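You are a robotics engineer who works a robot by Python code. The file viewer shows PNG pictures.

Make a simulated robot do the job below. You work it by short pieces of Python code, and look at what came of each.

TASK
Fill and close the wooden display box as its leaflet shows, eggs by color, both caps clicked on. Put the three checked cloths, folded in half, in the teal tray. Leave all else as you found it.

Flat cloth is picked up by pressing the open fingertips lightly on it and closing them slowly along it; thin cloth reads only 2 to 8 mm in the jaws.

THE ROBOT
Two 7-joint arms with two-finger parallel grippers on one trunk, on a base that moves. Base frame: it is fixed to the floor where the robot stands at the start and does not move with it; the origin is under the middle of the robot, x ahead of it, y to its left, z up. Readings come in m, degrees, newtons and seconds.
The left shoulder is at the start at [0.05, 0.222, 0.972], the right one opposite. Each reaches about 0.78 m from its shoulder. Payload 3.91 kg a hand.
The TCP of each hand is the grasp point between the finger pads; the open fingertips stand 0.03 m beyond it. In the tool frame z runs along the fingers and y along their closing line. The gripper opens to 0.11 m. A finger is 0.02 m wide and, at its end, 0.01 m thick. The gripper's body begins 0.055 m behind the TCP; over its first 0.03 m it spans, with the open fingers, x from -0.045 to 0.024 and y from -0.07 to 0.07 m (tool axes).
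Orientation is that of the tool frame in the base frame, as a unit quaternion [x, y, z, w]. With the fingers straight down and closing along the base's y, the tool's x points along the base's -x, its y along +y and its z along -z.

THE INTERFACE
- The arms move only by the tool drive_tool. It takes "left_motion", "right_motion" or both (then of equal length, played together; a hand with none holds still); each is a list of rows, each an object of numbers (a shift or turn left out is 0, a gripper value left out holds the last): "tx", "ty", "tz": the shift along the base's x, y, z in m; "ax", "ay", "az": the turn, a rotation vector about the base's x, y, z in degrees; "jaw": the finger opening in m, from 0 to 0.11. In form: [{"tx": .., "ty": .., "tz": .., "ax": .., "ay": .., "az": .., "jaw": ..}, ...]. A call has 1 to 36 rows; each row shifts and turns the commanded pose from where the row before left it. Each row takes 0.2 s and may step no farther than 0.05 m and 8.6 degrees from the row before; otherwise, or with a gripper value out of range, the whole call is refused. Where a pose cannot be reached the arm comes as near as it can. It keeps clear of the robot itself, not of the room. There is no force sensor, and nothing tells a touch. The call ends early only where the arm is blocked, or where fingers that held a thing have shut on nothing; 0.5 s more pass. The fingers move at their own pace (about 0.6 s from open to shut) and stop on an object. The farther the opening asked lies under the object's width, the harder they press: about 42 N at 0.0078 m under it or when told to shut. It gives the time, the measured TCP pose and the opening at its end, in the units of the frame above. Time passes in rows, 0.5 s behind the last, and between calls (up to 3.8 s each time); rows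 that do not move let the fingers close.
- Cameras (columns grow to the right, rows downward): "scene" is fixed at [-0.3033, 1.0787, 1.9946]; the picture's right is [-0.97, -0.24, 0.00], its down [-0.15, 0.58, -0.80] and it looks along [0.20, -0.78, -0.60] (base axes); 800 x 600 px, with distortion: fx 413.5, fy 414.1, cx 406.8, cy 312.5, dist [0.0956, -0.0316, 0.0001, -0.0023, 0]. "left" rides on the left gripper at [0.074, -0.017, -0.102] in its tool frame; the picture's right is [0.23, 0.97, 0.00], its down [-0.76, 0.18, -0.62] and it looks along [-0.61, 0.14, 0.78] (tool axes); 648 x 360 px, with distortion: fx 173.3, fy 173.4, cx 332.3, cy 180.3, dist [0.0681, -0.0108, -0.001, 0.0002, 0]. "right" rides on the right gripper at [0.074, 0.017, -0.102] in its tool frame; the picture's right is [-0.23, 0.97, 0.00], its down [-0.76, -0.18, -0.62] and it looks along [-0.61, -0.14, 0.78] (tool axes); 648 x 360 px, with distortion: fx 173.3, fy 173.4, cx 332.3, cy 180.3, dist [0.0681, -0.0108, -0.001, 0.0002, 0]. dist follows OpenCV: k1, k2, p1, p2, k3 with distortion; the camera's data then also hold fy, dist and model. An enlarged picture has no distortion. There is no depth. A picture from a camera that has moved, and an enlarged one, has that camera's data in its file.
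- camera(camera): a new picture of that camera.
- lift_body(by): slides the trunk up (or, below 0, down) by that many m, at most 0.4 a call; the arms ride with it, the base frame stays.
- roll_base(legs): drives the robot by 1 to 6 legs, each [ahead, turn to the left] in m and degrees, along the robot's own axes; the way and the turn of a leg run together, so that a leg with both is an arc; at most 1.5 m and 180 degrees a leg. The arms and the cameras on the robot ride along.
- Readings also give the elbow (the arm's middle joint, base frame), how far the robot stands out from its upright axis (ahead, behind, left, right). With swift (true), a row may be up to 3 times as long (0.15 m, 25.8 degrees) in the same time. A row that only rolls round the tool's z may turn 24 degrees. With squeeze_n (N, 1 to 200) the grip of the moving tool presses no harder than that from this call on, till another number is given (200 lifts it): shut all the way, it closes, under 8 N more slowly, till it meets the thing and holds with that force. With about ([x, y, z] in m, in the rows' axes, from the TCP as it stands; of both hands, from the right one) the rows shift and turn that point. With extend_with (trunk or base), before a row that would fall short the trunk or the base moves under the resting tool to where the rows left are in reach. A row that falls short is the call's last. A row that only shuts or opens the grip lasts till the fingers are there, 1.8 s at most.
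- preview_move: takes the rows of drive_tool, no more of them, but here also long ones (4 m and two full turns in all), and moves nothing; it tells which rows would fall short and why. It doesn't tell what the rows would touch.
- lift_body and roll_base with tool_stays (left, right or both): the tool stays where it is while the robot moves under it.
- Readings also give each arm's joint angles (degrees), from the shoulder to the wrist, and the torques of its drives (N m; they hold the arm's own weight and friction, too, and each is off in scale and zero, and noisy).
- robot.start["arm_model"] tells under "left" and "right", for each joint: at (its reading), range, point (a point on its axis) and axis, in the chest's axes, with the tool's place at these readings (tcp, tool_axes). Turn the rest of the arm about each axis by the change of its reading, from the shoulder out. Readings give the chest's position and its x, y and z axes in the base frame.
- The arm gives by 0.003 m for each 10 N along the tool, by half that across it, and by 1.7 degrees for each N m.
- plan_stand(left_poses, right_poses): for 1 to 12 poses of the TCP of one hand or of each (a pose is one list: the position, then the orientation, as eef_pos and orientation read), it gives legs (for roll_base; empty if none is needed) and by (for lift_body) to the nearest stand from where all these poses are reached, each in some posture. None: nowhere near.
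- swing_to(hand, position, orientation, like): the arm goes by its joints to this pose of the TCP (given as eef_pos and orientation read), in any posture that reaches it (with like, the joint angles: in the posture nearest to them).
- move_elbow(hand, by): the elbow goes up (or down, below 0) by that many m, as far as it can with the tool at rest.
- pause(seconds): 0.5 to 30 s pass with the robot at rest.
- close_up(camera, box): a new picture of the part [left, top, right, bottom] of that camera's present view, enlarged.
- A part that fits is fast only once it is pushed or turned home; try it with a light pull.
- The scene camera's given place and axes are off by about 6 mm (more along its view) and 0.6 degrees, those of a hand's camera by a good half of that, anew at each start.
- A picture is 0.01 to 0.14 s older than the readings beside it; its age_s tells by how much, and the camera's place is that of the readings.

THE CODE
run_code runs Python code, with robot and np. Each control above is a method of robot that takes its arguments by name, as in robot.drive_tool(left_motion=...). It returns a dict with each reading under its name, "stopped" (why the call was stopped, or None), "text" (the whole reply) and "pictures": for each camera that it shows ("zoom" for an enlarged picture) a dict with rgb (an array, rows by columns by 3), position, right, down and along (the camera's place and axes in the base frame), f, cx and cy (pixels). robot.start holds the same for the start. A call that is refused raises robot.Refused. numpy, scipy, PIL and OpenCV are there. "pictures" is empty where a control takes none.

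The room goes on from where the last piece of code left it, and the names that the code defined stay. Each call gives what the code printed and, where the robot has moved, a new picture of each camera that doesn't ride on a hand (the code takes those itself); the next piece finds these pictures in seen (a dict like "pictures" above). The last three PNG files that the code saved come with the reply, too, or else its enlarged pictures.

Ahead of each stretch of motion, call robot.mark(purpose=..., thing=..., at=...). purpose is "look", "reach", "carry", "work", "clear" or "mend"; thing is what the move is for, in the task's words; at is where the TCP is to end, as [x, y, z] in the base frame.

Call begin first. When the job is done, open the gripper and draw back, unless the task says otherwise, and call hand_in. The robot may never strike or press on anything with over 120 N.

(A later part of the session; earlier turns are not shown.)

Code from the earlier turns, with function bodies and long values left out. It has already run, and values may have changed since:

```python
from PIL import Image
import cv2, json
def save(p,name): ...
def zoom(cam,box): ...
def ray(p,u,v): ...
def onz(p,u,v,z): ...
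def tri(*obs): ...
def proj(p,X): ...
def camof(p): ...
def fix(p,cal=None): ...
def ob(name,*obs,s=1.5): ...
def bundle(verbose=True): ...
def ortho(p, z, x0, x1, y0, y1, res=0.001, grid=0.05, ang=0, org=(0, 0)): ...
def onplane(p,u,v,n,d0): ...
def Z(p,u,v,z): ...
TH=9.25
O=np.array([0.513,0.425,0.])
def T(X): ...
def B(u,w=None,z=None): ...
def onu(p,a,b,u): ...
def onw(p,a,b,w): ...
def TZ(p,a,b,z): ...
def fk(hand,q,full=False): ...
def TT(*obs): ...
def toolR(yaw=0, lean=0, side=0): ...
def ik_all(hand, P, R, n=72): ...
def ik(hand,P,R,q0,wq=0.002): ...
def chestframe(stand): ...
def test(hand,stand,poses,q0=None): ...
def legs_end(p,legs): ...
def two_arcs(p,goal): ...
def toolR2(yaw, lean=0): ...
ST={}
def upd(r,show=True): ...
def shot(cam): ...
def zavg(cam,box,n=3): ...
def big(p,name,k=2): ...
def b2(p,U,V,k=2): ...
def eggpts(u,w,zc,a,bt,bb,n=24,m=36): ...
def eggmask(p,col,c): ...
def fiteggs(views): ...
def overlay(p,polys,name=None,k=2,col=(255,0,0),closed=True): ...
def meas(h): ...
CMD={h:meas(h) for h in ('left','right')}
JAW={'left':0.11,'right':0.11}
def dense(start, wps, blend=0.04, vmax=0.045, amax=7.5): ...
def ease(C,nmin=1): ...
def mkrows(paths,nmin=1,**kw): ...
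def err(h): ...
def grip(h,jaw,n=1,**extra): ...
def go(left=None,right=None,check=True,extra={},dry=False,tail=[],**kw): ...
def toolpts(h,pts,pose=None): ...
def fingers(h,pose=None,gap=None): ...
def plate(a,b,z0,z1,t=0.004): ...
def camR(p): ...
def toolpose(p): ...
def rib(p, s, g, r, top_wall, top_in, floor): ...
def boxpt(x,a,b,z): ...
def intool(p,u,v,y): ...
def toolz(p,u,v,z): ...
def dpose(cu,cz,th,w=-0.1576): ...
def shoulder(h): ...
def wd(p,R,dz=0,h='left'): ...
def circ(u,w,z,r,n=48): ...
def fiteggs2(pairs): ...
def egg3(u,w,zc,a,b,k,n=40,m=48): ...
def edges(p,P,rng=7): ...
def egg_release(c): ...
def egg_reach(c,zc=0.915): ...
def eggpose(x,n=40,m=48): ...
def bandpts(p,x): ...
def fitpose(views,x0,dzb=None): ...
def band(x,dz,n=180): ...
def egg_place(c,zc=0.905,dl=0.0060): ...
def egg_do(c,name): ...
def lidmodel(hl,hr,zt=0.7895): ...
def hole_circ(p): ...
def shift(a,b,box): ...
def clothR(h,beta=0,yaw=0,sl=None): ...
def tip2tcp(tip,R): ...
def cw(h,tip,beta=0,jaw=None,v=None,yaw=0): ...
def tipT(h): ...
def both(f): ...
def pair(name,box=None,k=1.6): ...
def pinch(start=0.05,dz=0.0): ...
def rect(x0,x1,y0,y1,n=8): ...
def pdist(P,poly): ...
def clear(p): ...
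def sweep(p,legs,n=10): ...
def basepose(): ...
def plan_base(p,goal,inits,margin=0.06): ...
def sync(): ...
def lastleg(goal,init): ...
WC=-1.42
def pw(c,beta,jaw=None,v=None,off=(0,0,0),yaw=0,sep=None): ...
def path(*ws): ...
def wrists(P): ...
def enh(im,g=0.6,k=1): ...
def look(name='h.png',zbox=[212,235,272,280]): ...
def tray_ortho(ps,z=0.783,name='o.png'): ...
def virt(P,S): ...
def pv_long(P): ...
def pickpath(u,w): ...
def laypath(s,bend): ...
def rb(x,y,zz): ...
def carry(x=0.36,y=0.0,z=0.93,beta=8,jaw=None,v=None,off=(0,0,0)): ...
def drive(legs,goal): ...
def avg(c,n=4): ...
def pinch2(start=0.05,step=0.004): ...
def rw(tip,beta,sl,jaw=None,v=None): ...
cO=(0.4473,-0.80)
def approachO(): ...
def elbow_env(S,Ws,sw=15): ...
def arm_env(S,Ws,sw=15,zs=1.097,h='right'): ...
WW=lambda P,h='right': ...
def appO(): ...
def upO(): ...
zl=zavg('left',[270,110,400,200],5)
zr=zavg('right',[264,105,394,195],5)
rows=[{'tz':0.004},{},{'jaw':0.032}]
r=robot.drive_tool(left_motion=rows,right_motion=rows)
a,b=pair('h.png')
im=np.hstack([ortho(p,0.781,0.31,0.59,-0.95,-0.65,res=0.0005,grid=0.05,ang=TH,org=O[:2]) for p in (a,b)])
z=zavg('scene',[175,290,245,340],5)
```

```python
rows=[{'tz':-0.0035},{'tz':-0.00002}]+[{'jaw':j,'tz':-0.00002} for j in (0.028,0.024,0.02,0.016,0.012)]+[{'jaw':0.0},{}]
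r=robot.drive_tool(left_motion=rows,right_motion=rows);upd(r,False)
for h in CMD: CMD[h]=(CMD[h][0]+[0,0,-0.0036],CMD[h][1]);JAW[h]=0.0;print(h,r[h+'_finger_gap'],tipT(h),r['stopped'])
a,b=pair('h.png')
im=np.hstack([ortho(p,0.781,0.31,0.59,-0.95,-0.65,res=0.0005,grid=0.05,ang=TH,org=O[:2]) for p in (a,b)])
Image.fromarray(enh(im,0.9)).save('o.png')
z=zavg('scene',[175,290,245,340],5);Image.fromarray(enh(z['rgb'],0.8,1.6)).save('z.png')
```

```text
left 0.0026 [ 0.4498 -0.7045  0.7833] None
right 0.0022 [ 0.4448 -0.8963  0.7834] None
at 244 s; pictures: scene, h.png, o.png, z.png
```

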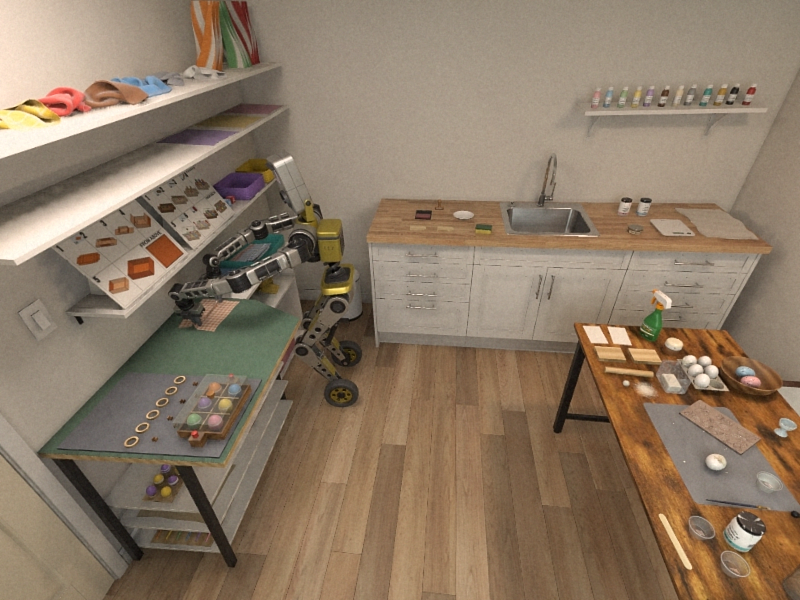

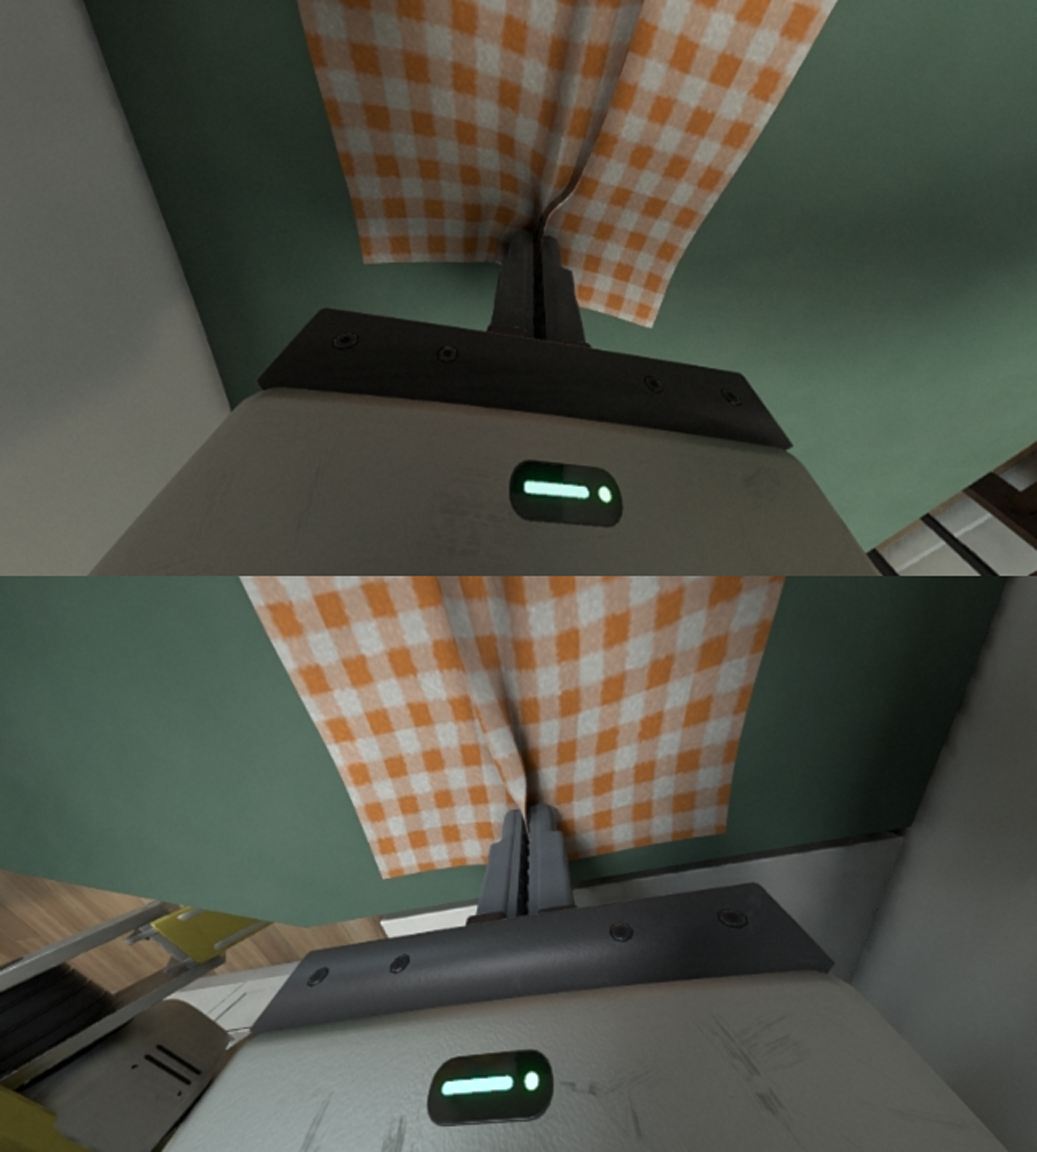

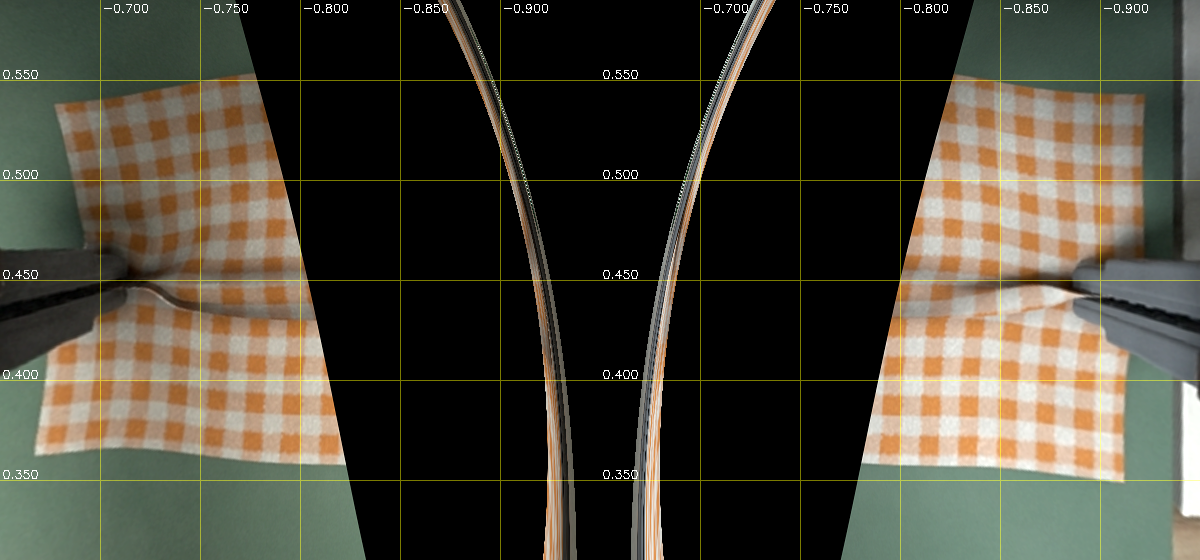

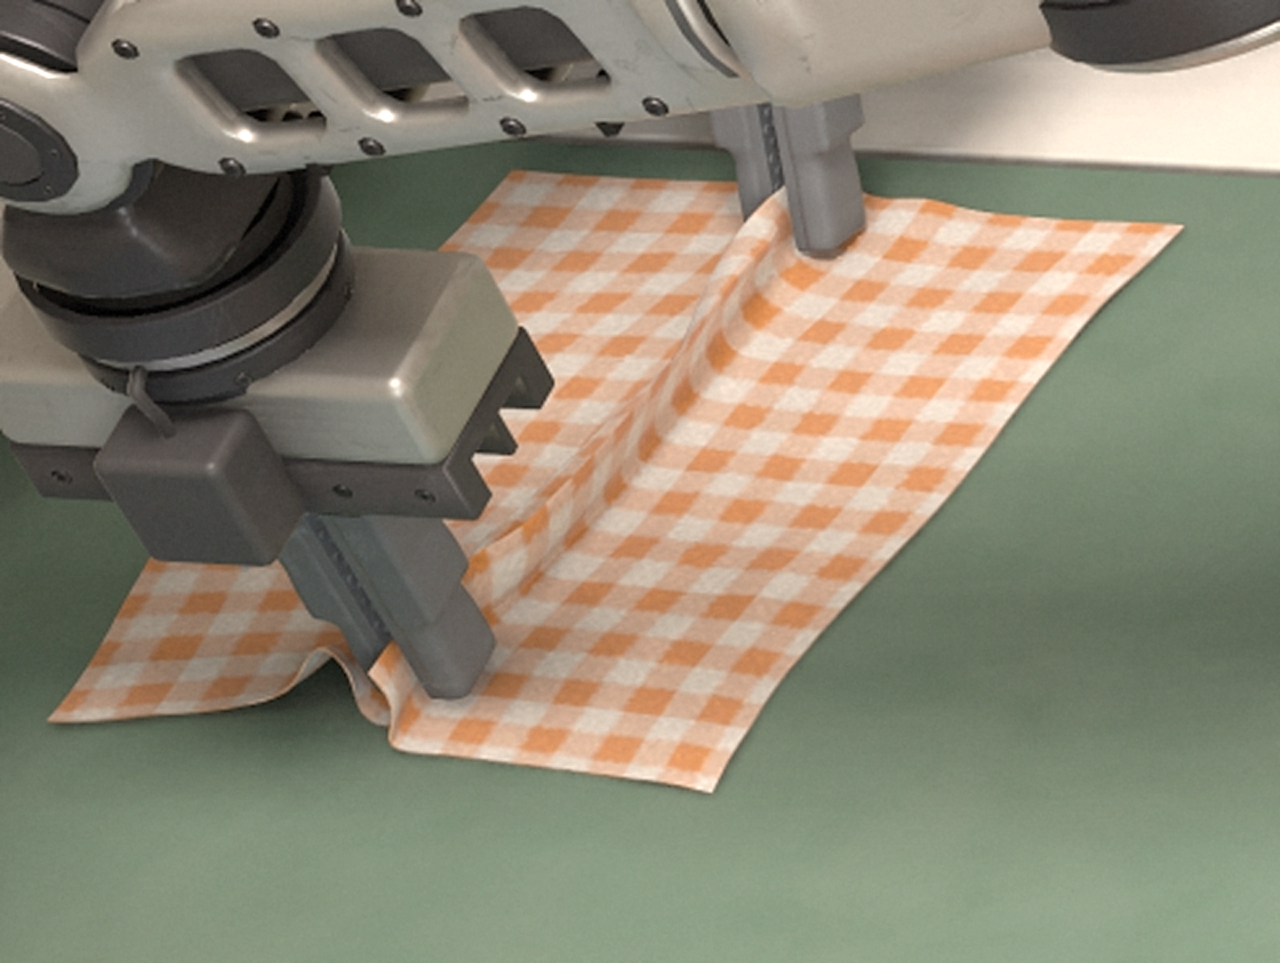

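```python
UP=upO()[:3]+[pw((0.335,-0.87,0.942),27,v=0.035),carry(0.38,0.08,0.95,18,v=0.04)]
W0=T(CMD['right'][0]-0.19*CMD['right'][1][:,2]);env=arm_env(basepose(),[W0]+WW(path(*UP)));print(env);wrists(path(*UP))
assert env[0][0]>0.068
robot.mark(purpose='carry',thing='orange checked cloth to the teal tray',at=[float(x) for x in B(0.40,WC,0.83)])
r=go(**path(*UP),blend=0.03)
print(T(ST['left_elbow']),T(ST['right_elbow']),tipT('left'),tipT('right'),ST['stands out'])
a,b=pair('h.png')
z=zavg('scene',[190,240,290,315],2);Image.fromarray(z['rgb']).save('z.png')
lg,cl=lastleg([-0.088,-1.12,-14.5],[-0.05,-22])
```

```text
((0.073, [0.37, -1.04, 1.041]), (0.085, [0.324, -1.333, 1.18]))
left [([0.428, -0.658, 1.011], 0.513), ([0.369, -0.658, 1.031], 0.459), ([0.277, -0.663, 1.074], 0.376), ([0.237, -0.728, 1.134], 0.307), ([0.242, -0.86, 1.155], 0.27)]
right [([0.423, -0.942, 1.011], 0.556), ([0.364, -0.942, 1.031], 0.514), ([0.271, -0.947, 1.074], 0.453), ([0.237, -1.012, 1.134], 0.381), ([0.279, -1.141, 1.155], 0.314)]
left 15 rows; T [ 0.3041 -0.8926  0.9783] err [-0.4 -0.5  0.4] [-0.16  0.16 -0.12] gap 0.0022 q [ 99.  64. -86. 133. -91.  78. -22.] tq [6.95, -1.3, 5.24, -1.12, -0.35, -0.14, 0.13]
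right 15 rows; T [ 0.3303 -1.0952  0.9775] err [-0.4 -0.3 -0.4] [-0.31 -0.08  0.32] gap 0.0022 q [ 122.   26. -109.  123.  -88.   61.    4.] tq [9.61, 0.81, 5.07, -2.52, -0.26, -0.04, 0.05]
[ 0.0911 -0.6167  1.121 ] [ 0.2888 -1.4179  1.236 ] [ 0.3138 -0.8977  0.9504] [ 0.3385 -1.088   0.9496] [0.41, 0.29, 0.54, 0.4]
from [-0.0396 -1.1202  7.3691] leg [[-0.0486, -21.8]] end [ -0.0878  -1.1172 -14.4309] clear [ 0.085  0.03   0.202  0.075 -0.012]
at 249 s; pictures: scene, h.png, z.png
```

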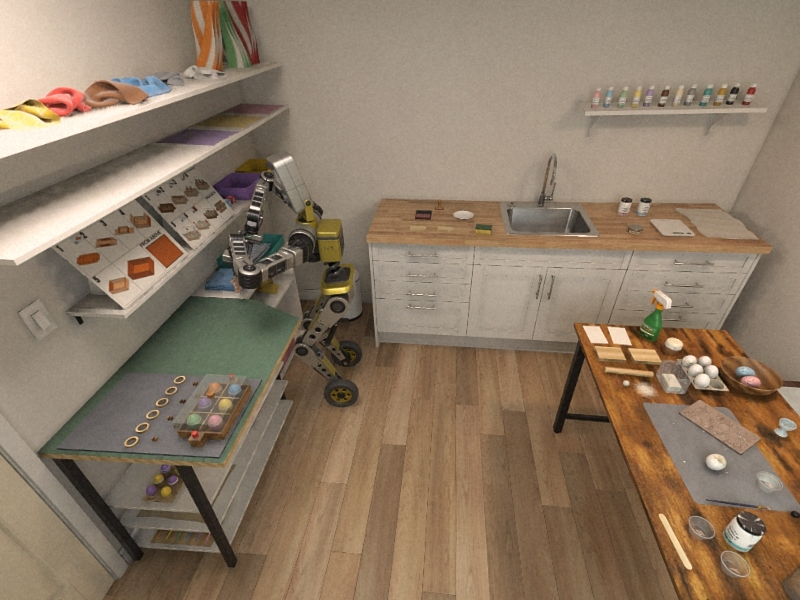

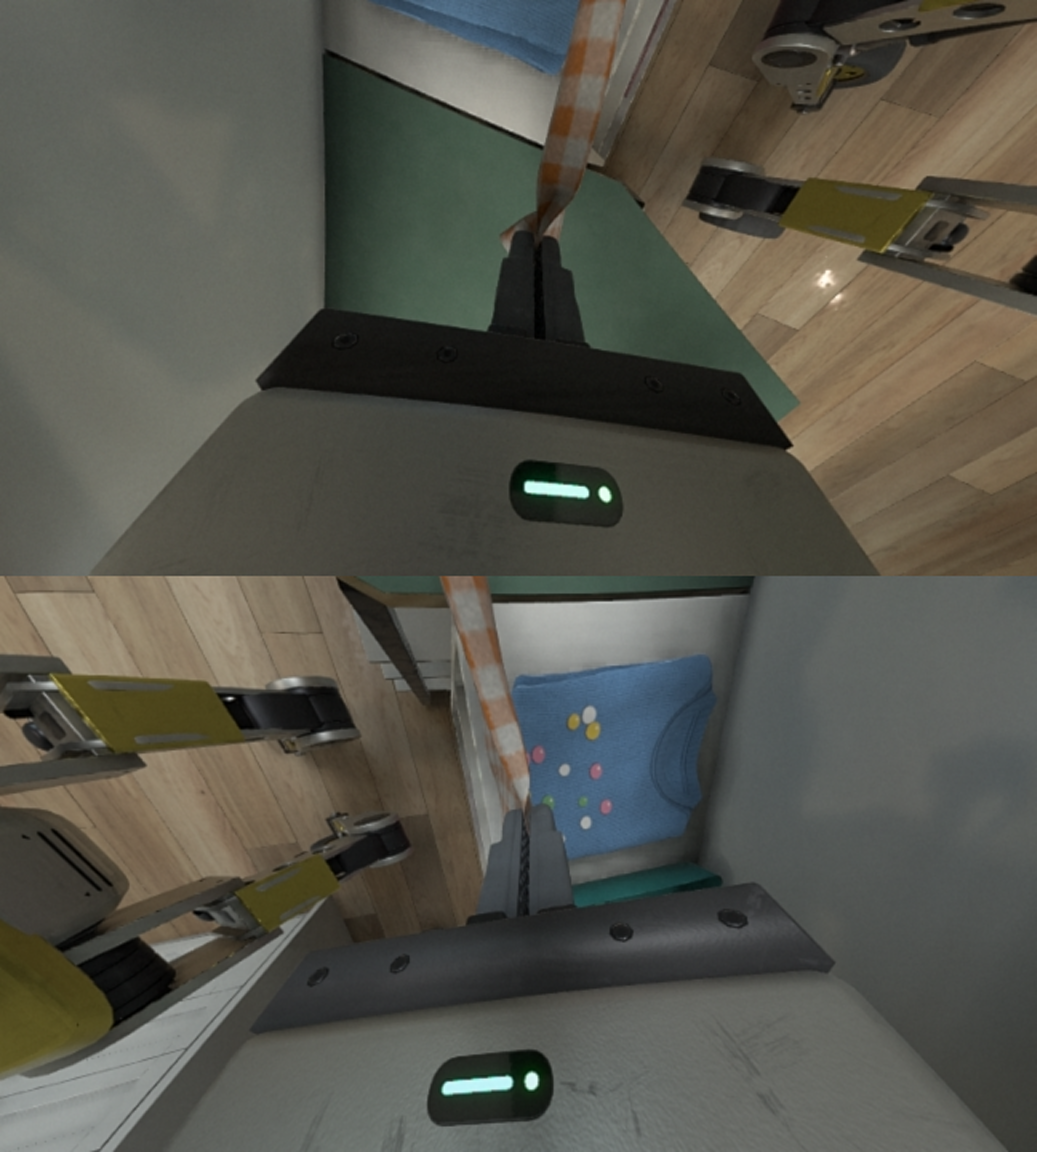

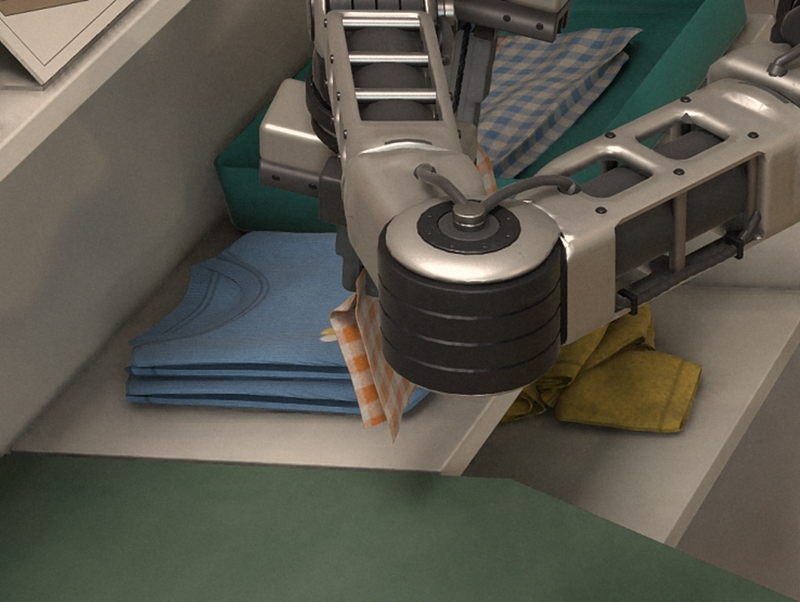

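```python
r=upd(robot.roll_base(legs=lg),False);sync();print(basepose(),r['stopped'],tipT('left'),tipT('right'),r['left_finger_gap'],r['right_finger_gap'])
assert r['stopped'] is None and min(r['left_finger_gap'],r['right_finger_gap'])>0.001
IN=[pw((0.325,-1.385,0.952),36,v=0.04),pw((0.43,WC,0.945),48,v=0.035),pw((0.522,WC,0.915),51,v=0.03)]
W0=T(CMD['left'][0]-0.19*CMD['left'][1][:,2]);env=arm_env(basepose(),[W0]+WW(path(*IN),'left'),h='left');print(env);wrists(path(*IN))
assert env[0][0]>0.068
r=go(**path(*IN))
print(T(ST['left_elbow']),T(ST['right_elbow']),tipT('left'),tipT('right'))
a,b,z=look()
```

```text
[ -0.0884  -1.1173 -14.5461] None [ 0.3224 -1.042   0.9502] [ 0.2747 -1.2285  0.95  ] 0.0022 0.0022
((0.075, [0.353, -1.269, 1.053]), (0.106, [0.303, -0.921, 1.177]))
left [([0.199, -1.243, 1.126], 0.377), ([0.27, -1.278, 1.089], 0.444), ([0.355, -1.278, 1.05], 0.499)]
right [([0.199, -1.527, 1.126], 0.347), ([0.27, -1.562, 1.089], 0.425), ([0.355, -1.562, 1.05], 0.502)]
left 15 rows; T [ 0.4988 -1.3182  0.9335] err [-0.4 -0.5  0. ] [ 0.01  0.02 -0.35] gap 0.0022 q [  93.    2. -104.   72. -136.   65.    5.] tq [12.94, 0.36, 5.73, -0.91, -0.9, 0.04, 0.11]
right 15 rows; T [ 0.4992 -1.5221  0.9332] err [ 0.   0.1 -0.3] [ 0.04  0.09 -0.05] gap 0.0022 q [  94.   44. -107.   70.  -72.   26.  -93.] tq [13.18, 0.2, 6.08, -1.24, 0.12, -0.74, -0.04]
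[ 0.3011 -1.0004  1.108 ] [ 0.0733 -1.5905  1.109 ] [ 0.5216 -1.3246  0.915 ] [ 0.522  -1.5159  0.9147]
at 255 s; pictures: scene, h.png, z.png
```

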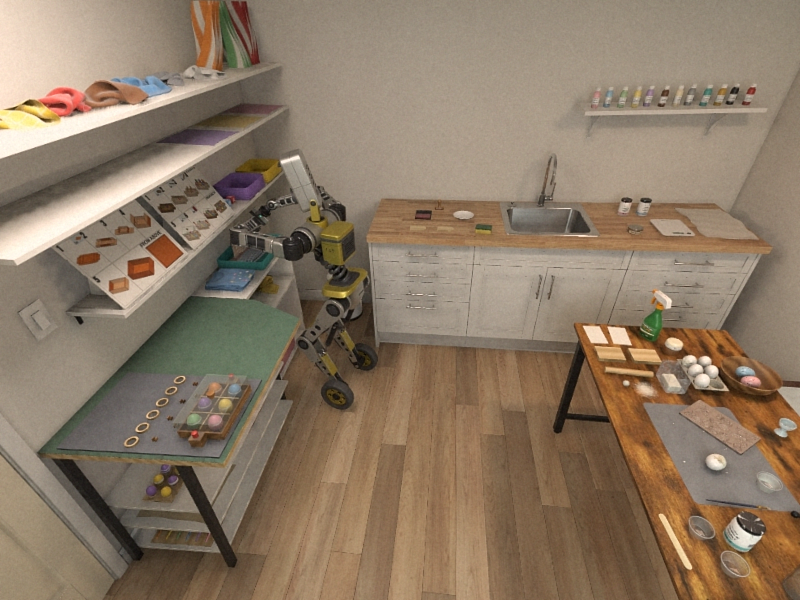

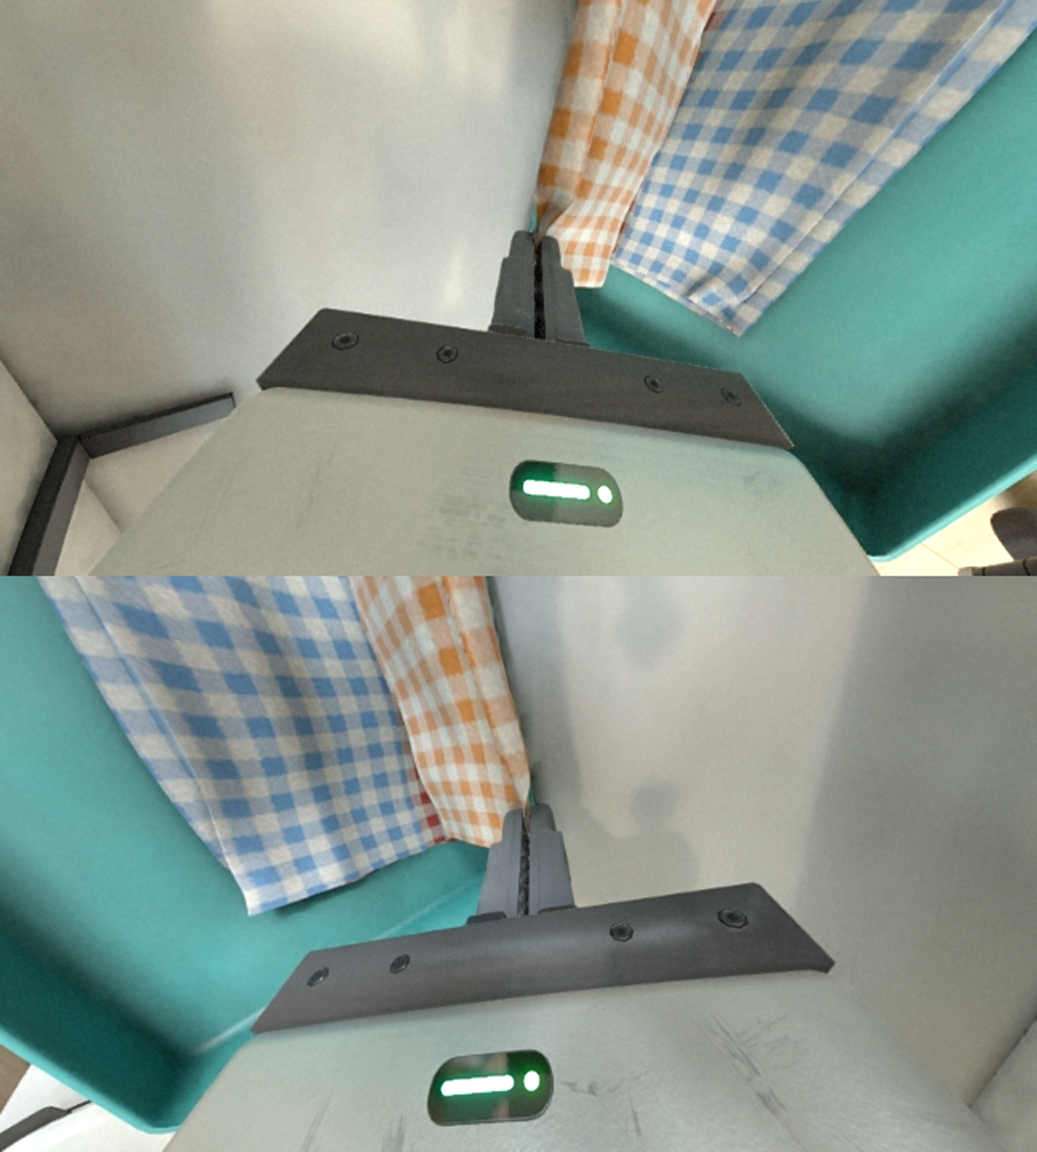

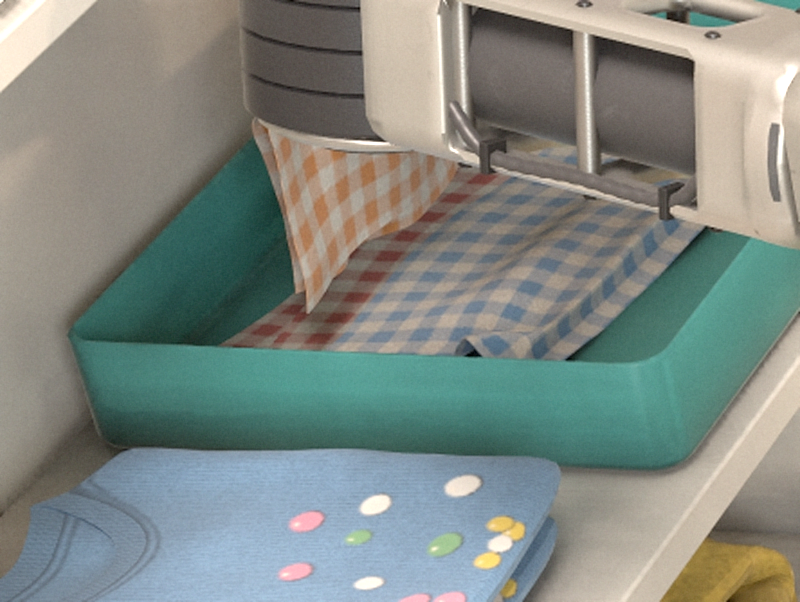

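```python
print(TT((a,603/1.6,287/1.6),(z,308,313)))
for zz in (0.81,0.82): print(zz,TZ(b,445/1.6,(838-576)/1.6,zz))
LAY=[pw((0.502,WC,0.888),46,v=0.016),pw((0.458,WC,0.857),35,v=0.016),pw((0.41,WC,0.806),19,v=0.016)]
wrists(path(*LAY));go(**path(*LAY),blend=0.02,dry=True)
```

```text
(array([ 0.524 , -1.2845,  0.8202]), array([0.6, 0.6]))
0.81 [ 0.525  -1.5333  0.81  ]
0.82 [ 0.5202 -1.5303  0.82  ]
left [([0.347, -1.278, 1.037], 0.495), ([0.335, -1.278, 1.033], 0.488), ([0.34, -1.278, 1.009], 0.495)]
right [([0.347, -1.562, 1.037], 0.497), ([0.335, -1.562, 1.033], 0.486), ([0.34, -1.562, 1.009], 0.495)]
PREVIEW 11 every row is in reach
at 255 s; pictures: scene
```

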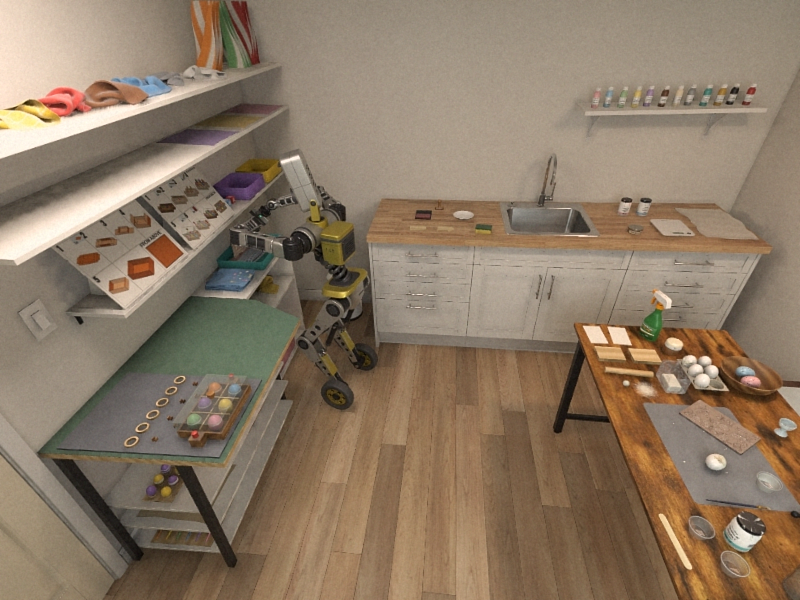

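```python
LAY=[pw((0.509,WC,0.888),47,v=0.016),pw((0.46,WC,0.857),35,v=0.016),pw((0.41,WC,0.806),19,v=0.016)]
robot.mark(purpose='carry',thing='orange checked cloth, laid folded in the teal tray',at=[float(x) for x in B(0.40,WC,0.834)])
r=go(**path(*LAY),blend=0.02)
print(tipT('left'),tipT('right'))
a,b,z=look()
```

```text
left 11 rows; T [ 0.4002 -1.3182  0.8339] err [-0.2 -0.4  0.2] [-0.19 -0.13 -0.06] gap 0.0022 q [  84.    2.  -98.   73. -113.   67.   -0.] tq [12.64, -1.25, 5.72, 0.06, -0.37, -0.09, 0.06]
right 11 rows; T [ 0.4003 -1.5217  0.8341] err [-0.1  0.5  0.4] [-0.08 -0.11 -0.03] gap 0.0022 q [  96.   45. -118.   73.  -68.   48.  -87.] tq [12.46, 0.62, 5.78, -1.51, 0.23, -0.21, -0.09]
[ 0.4098 -1.3245  0.8062] [ 0.4099 -1.5155  0.8064]
at 258 s; pictures: scene, h.png, z.png
```

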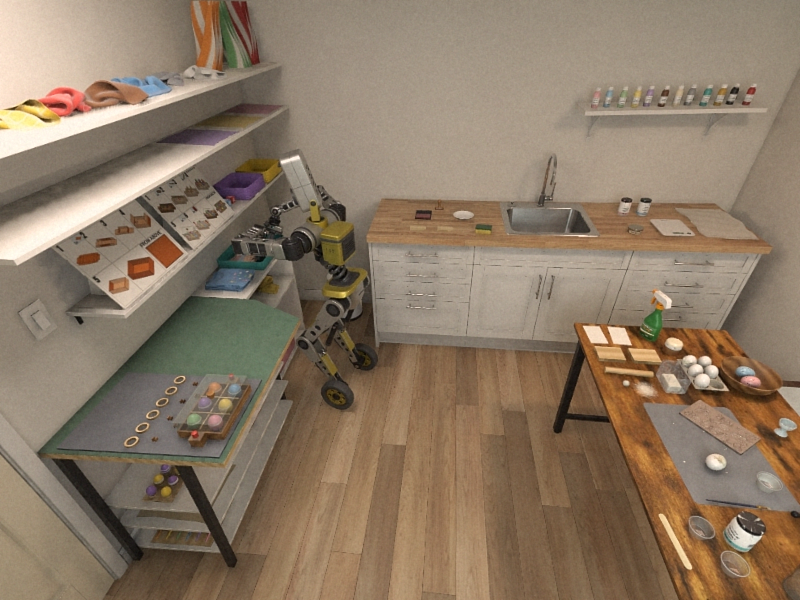

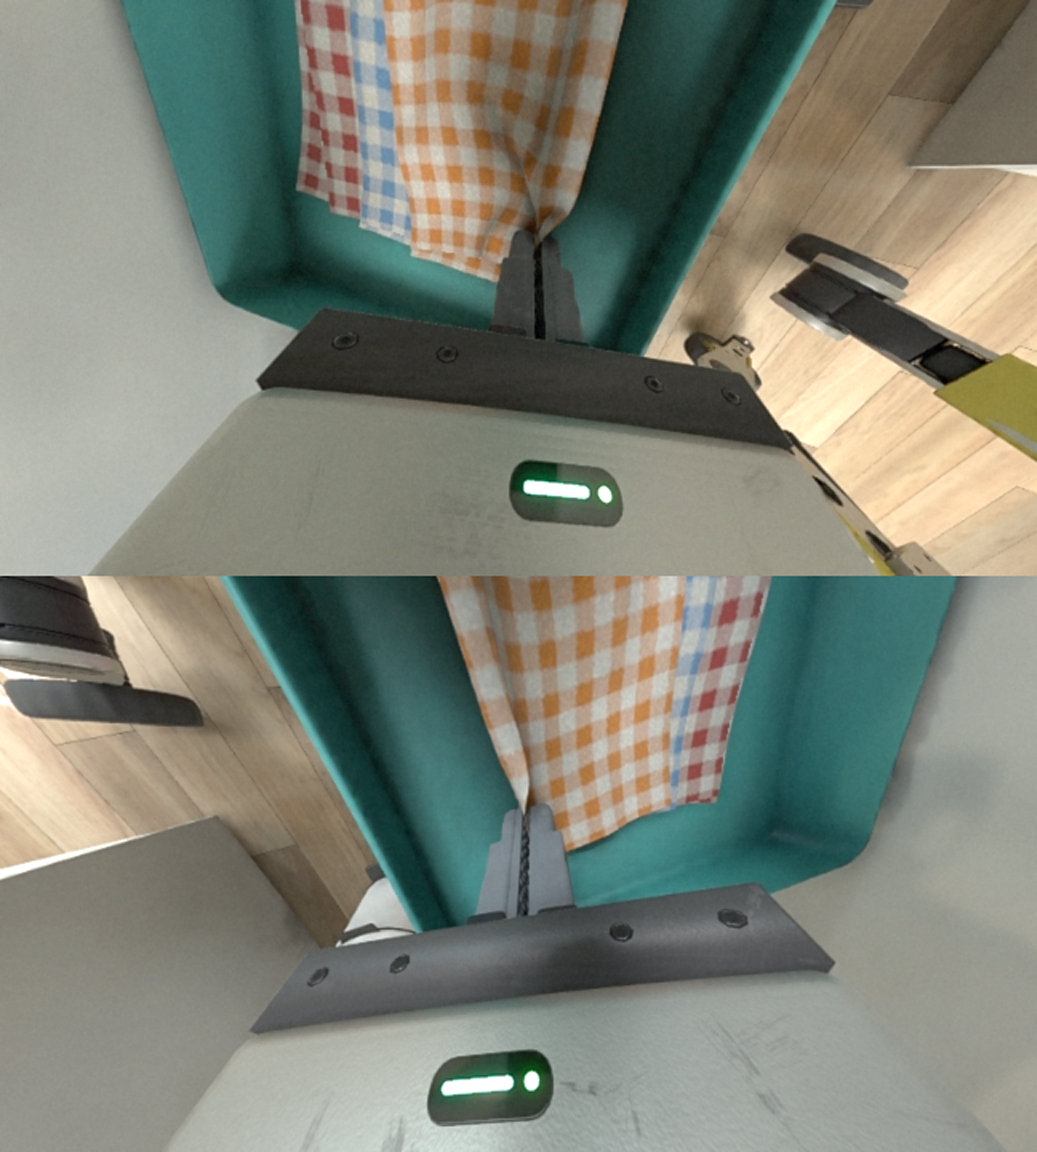

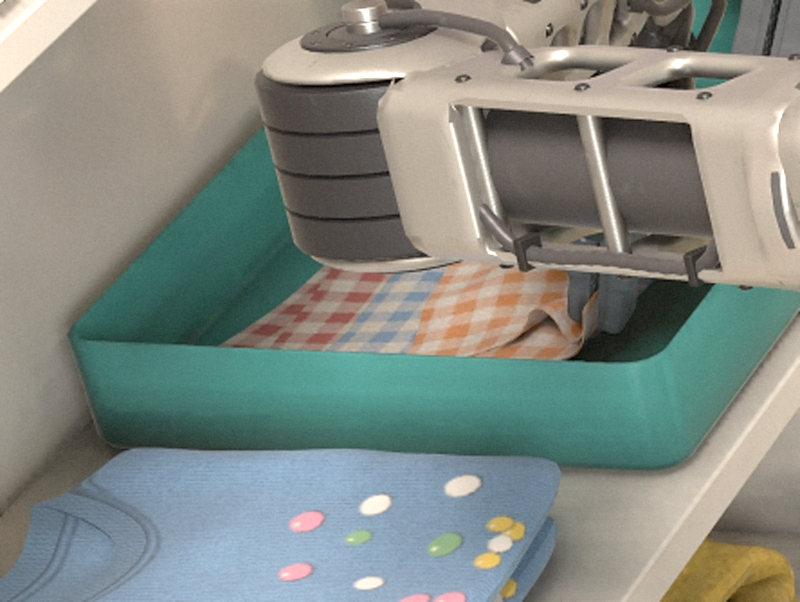

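```python
OUT=[pw((0.405,WC,0.811),18,0.026,v=0.005),pw((0.391,WC,0.836),16,0.03,v=0.016),pw((0.378,WC,0.905),19,0.05,v=0.035)]
robot.mark(purpose='clear',thing='orange checked cloth in the teal tray',at=[float(x) for x in B(0.369,WC,0.933)])
r=go(**path(*OUT),blend=0.015)
a,b,z=look()
tray_ortho([a,b],0.795)
```

```text
left 7 rows; T [ 0.3683 -1.318   0.9331] err [-0.1 -0.3  0.4] [-0.02  0.01 -0.05] gap 0.0503 q [  93.    4.  -92.   83. -106.   78.    4.] tq [12.49, -1.03, 6.32, -1.09, -0.34, -0.12, 0.01]
right 7 rows; T [ 0.3687 -1.5222  0.9328] err [0.3 0.1 0.1] [ 0.04 -0.   -0.26] gap 0.0503 q [ 109.   53. -116.   85.  -70.   60.  -81.] tq [11.81, -1.72, 6.24, -0.79, 0.22, -0.22, -0.07]
at 259 s; pictures: scene, h.png, z.png, o.png
```

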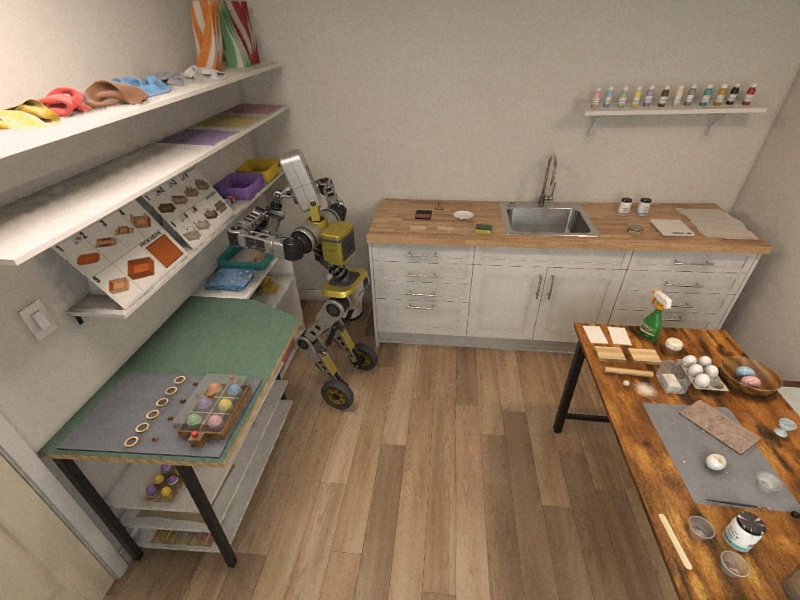

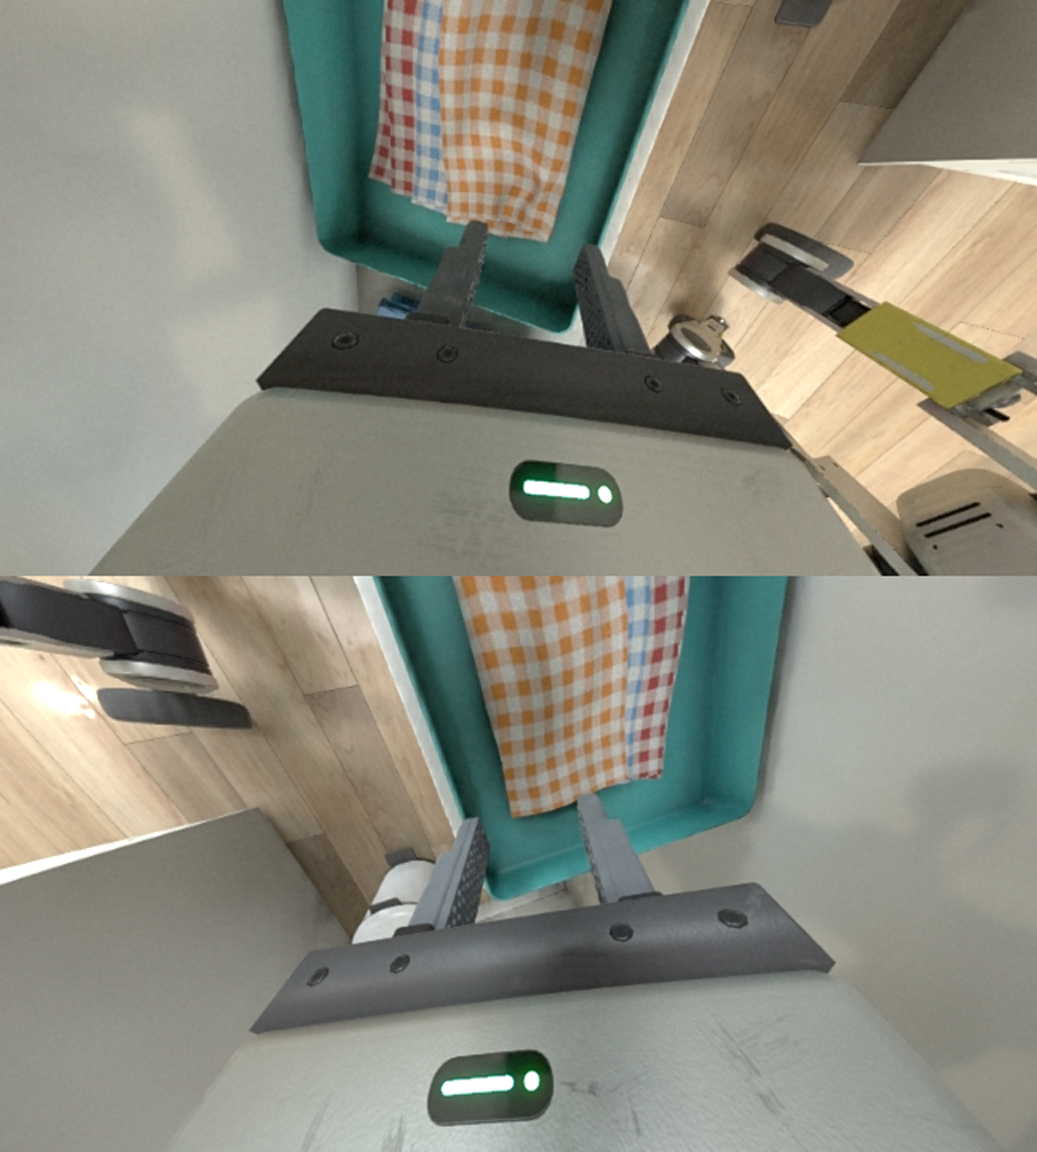

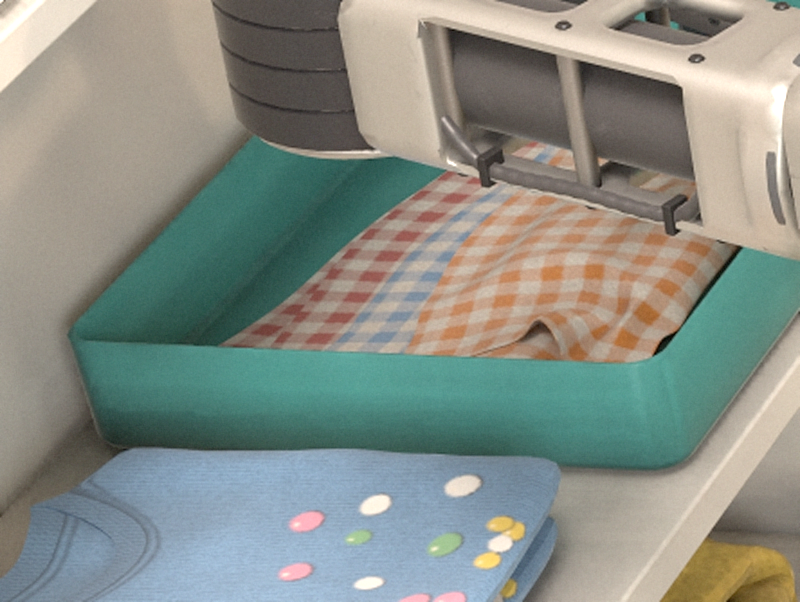

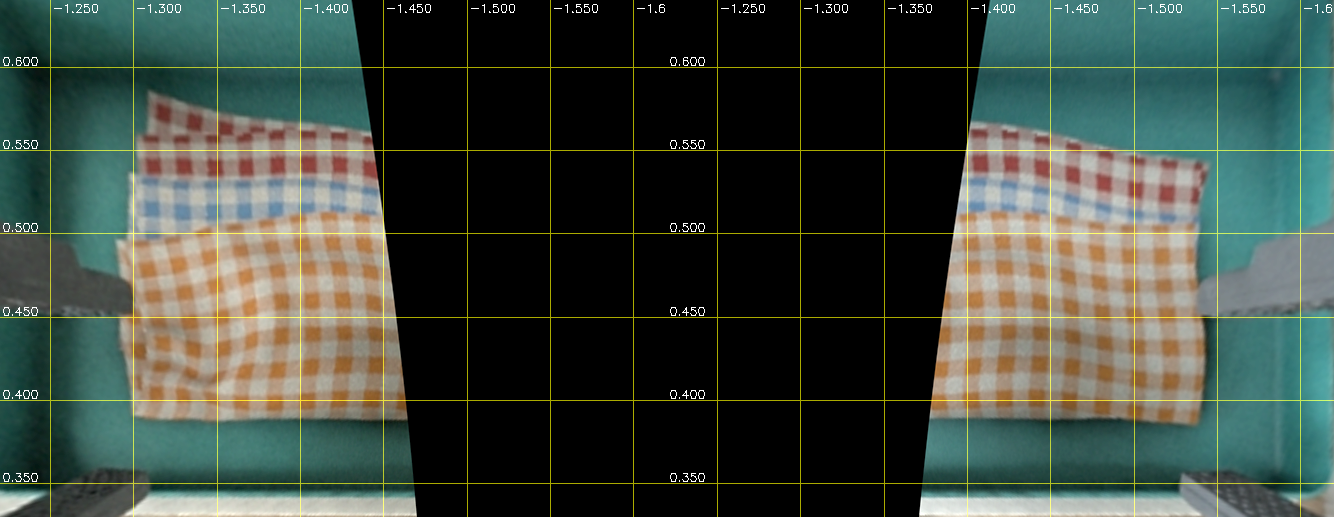

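```python
e=pw((0.25,-1.37,0.95),15,0.09,yaw=-8)
robot.mark(purpose='clear',thing='hands away from the teal tray',at=[float(x) for x in B(0.243,-1.37,0.978)])
r=go(**path(e))
z=zavg('scene',[205,228,290,292],3);Image.fromarray(enh(z['rgb'],0.8,1.4)).save('z.png')
zb=zavg('scene',[160,365,280,455],3);Image.fromarray(enh(zb['rgb'],0.9,1.4)).save('zb.png')
p=shot('scene')
s0=robot.start['pictures']['scene']['rgb']
d=cv2.GaussianBlur(np.abs(p['rgb'].astype(float)/p['rgb'].mean()-s0.astype(float)/s0.mean()).mean(2),(0,0),1.0)
Image.fromarray(np.vstack([np.hstack([s0,p['rgb']]),np.hstack([np.repeat(np.clip(d*600,0,255).astype(np.uint8)[...,None],3,2),np.zeros_like(s0)])])).save('d.png')
```

```text
left 5 rows; T [ 0.2569 -1.2671  0.9783] err [ 0.2  0.6 -0. ] [-0.07 -0.32 -0.13] gap 0.0895 q [ 98.  12. -86. 110. -98.  85.  14.] tq [9.95, -0.05, 6.54, -1.55, -0.32, -0.01, 0.03]
right 5 rows; T [ 0.228  -1.4703  0.9781] err [-0.2 -0.1 -0.2] [ 0.19 -0.27 -0.12] gap 0.0903 q [ 126.   73. -118.  122.  -78.   71.  -52.] tq [6.44, -4.05, 5.53, -1.29, 0.07, -0.2, -0.03]
at 261 s; pictures: scene, z.png, zb.png, d.png
```

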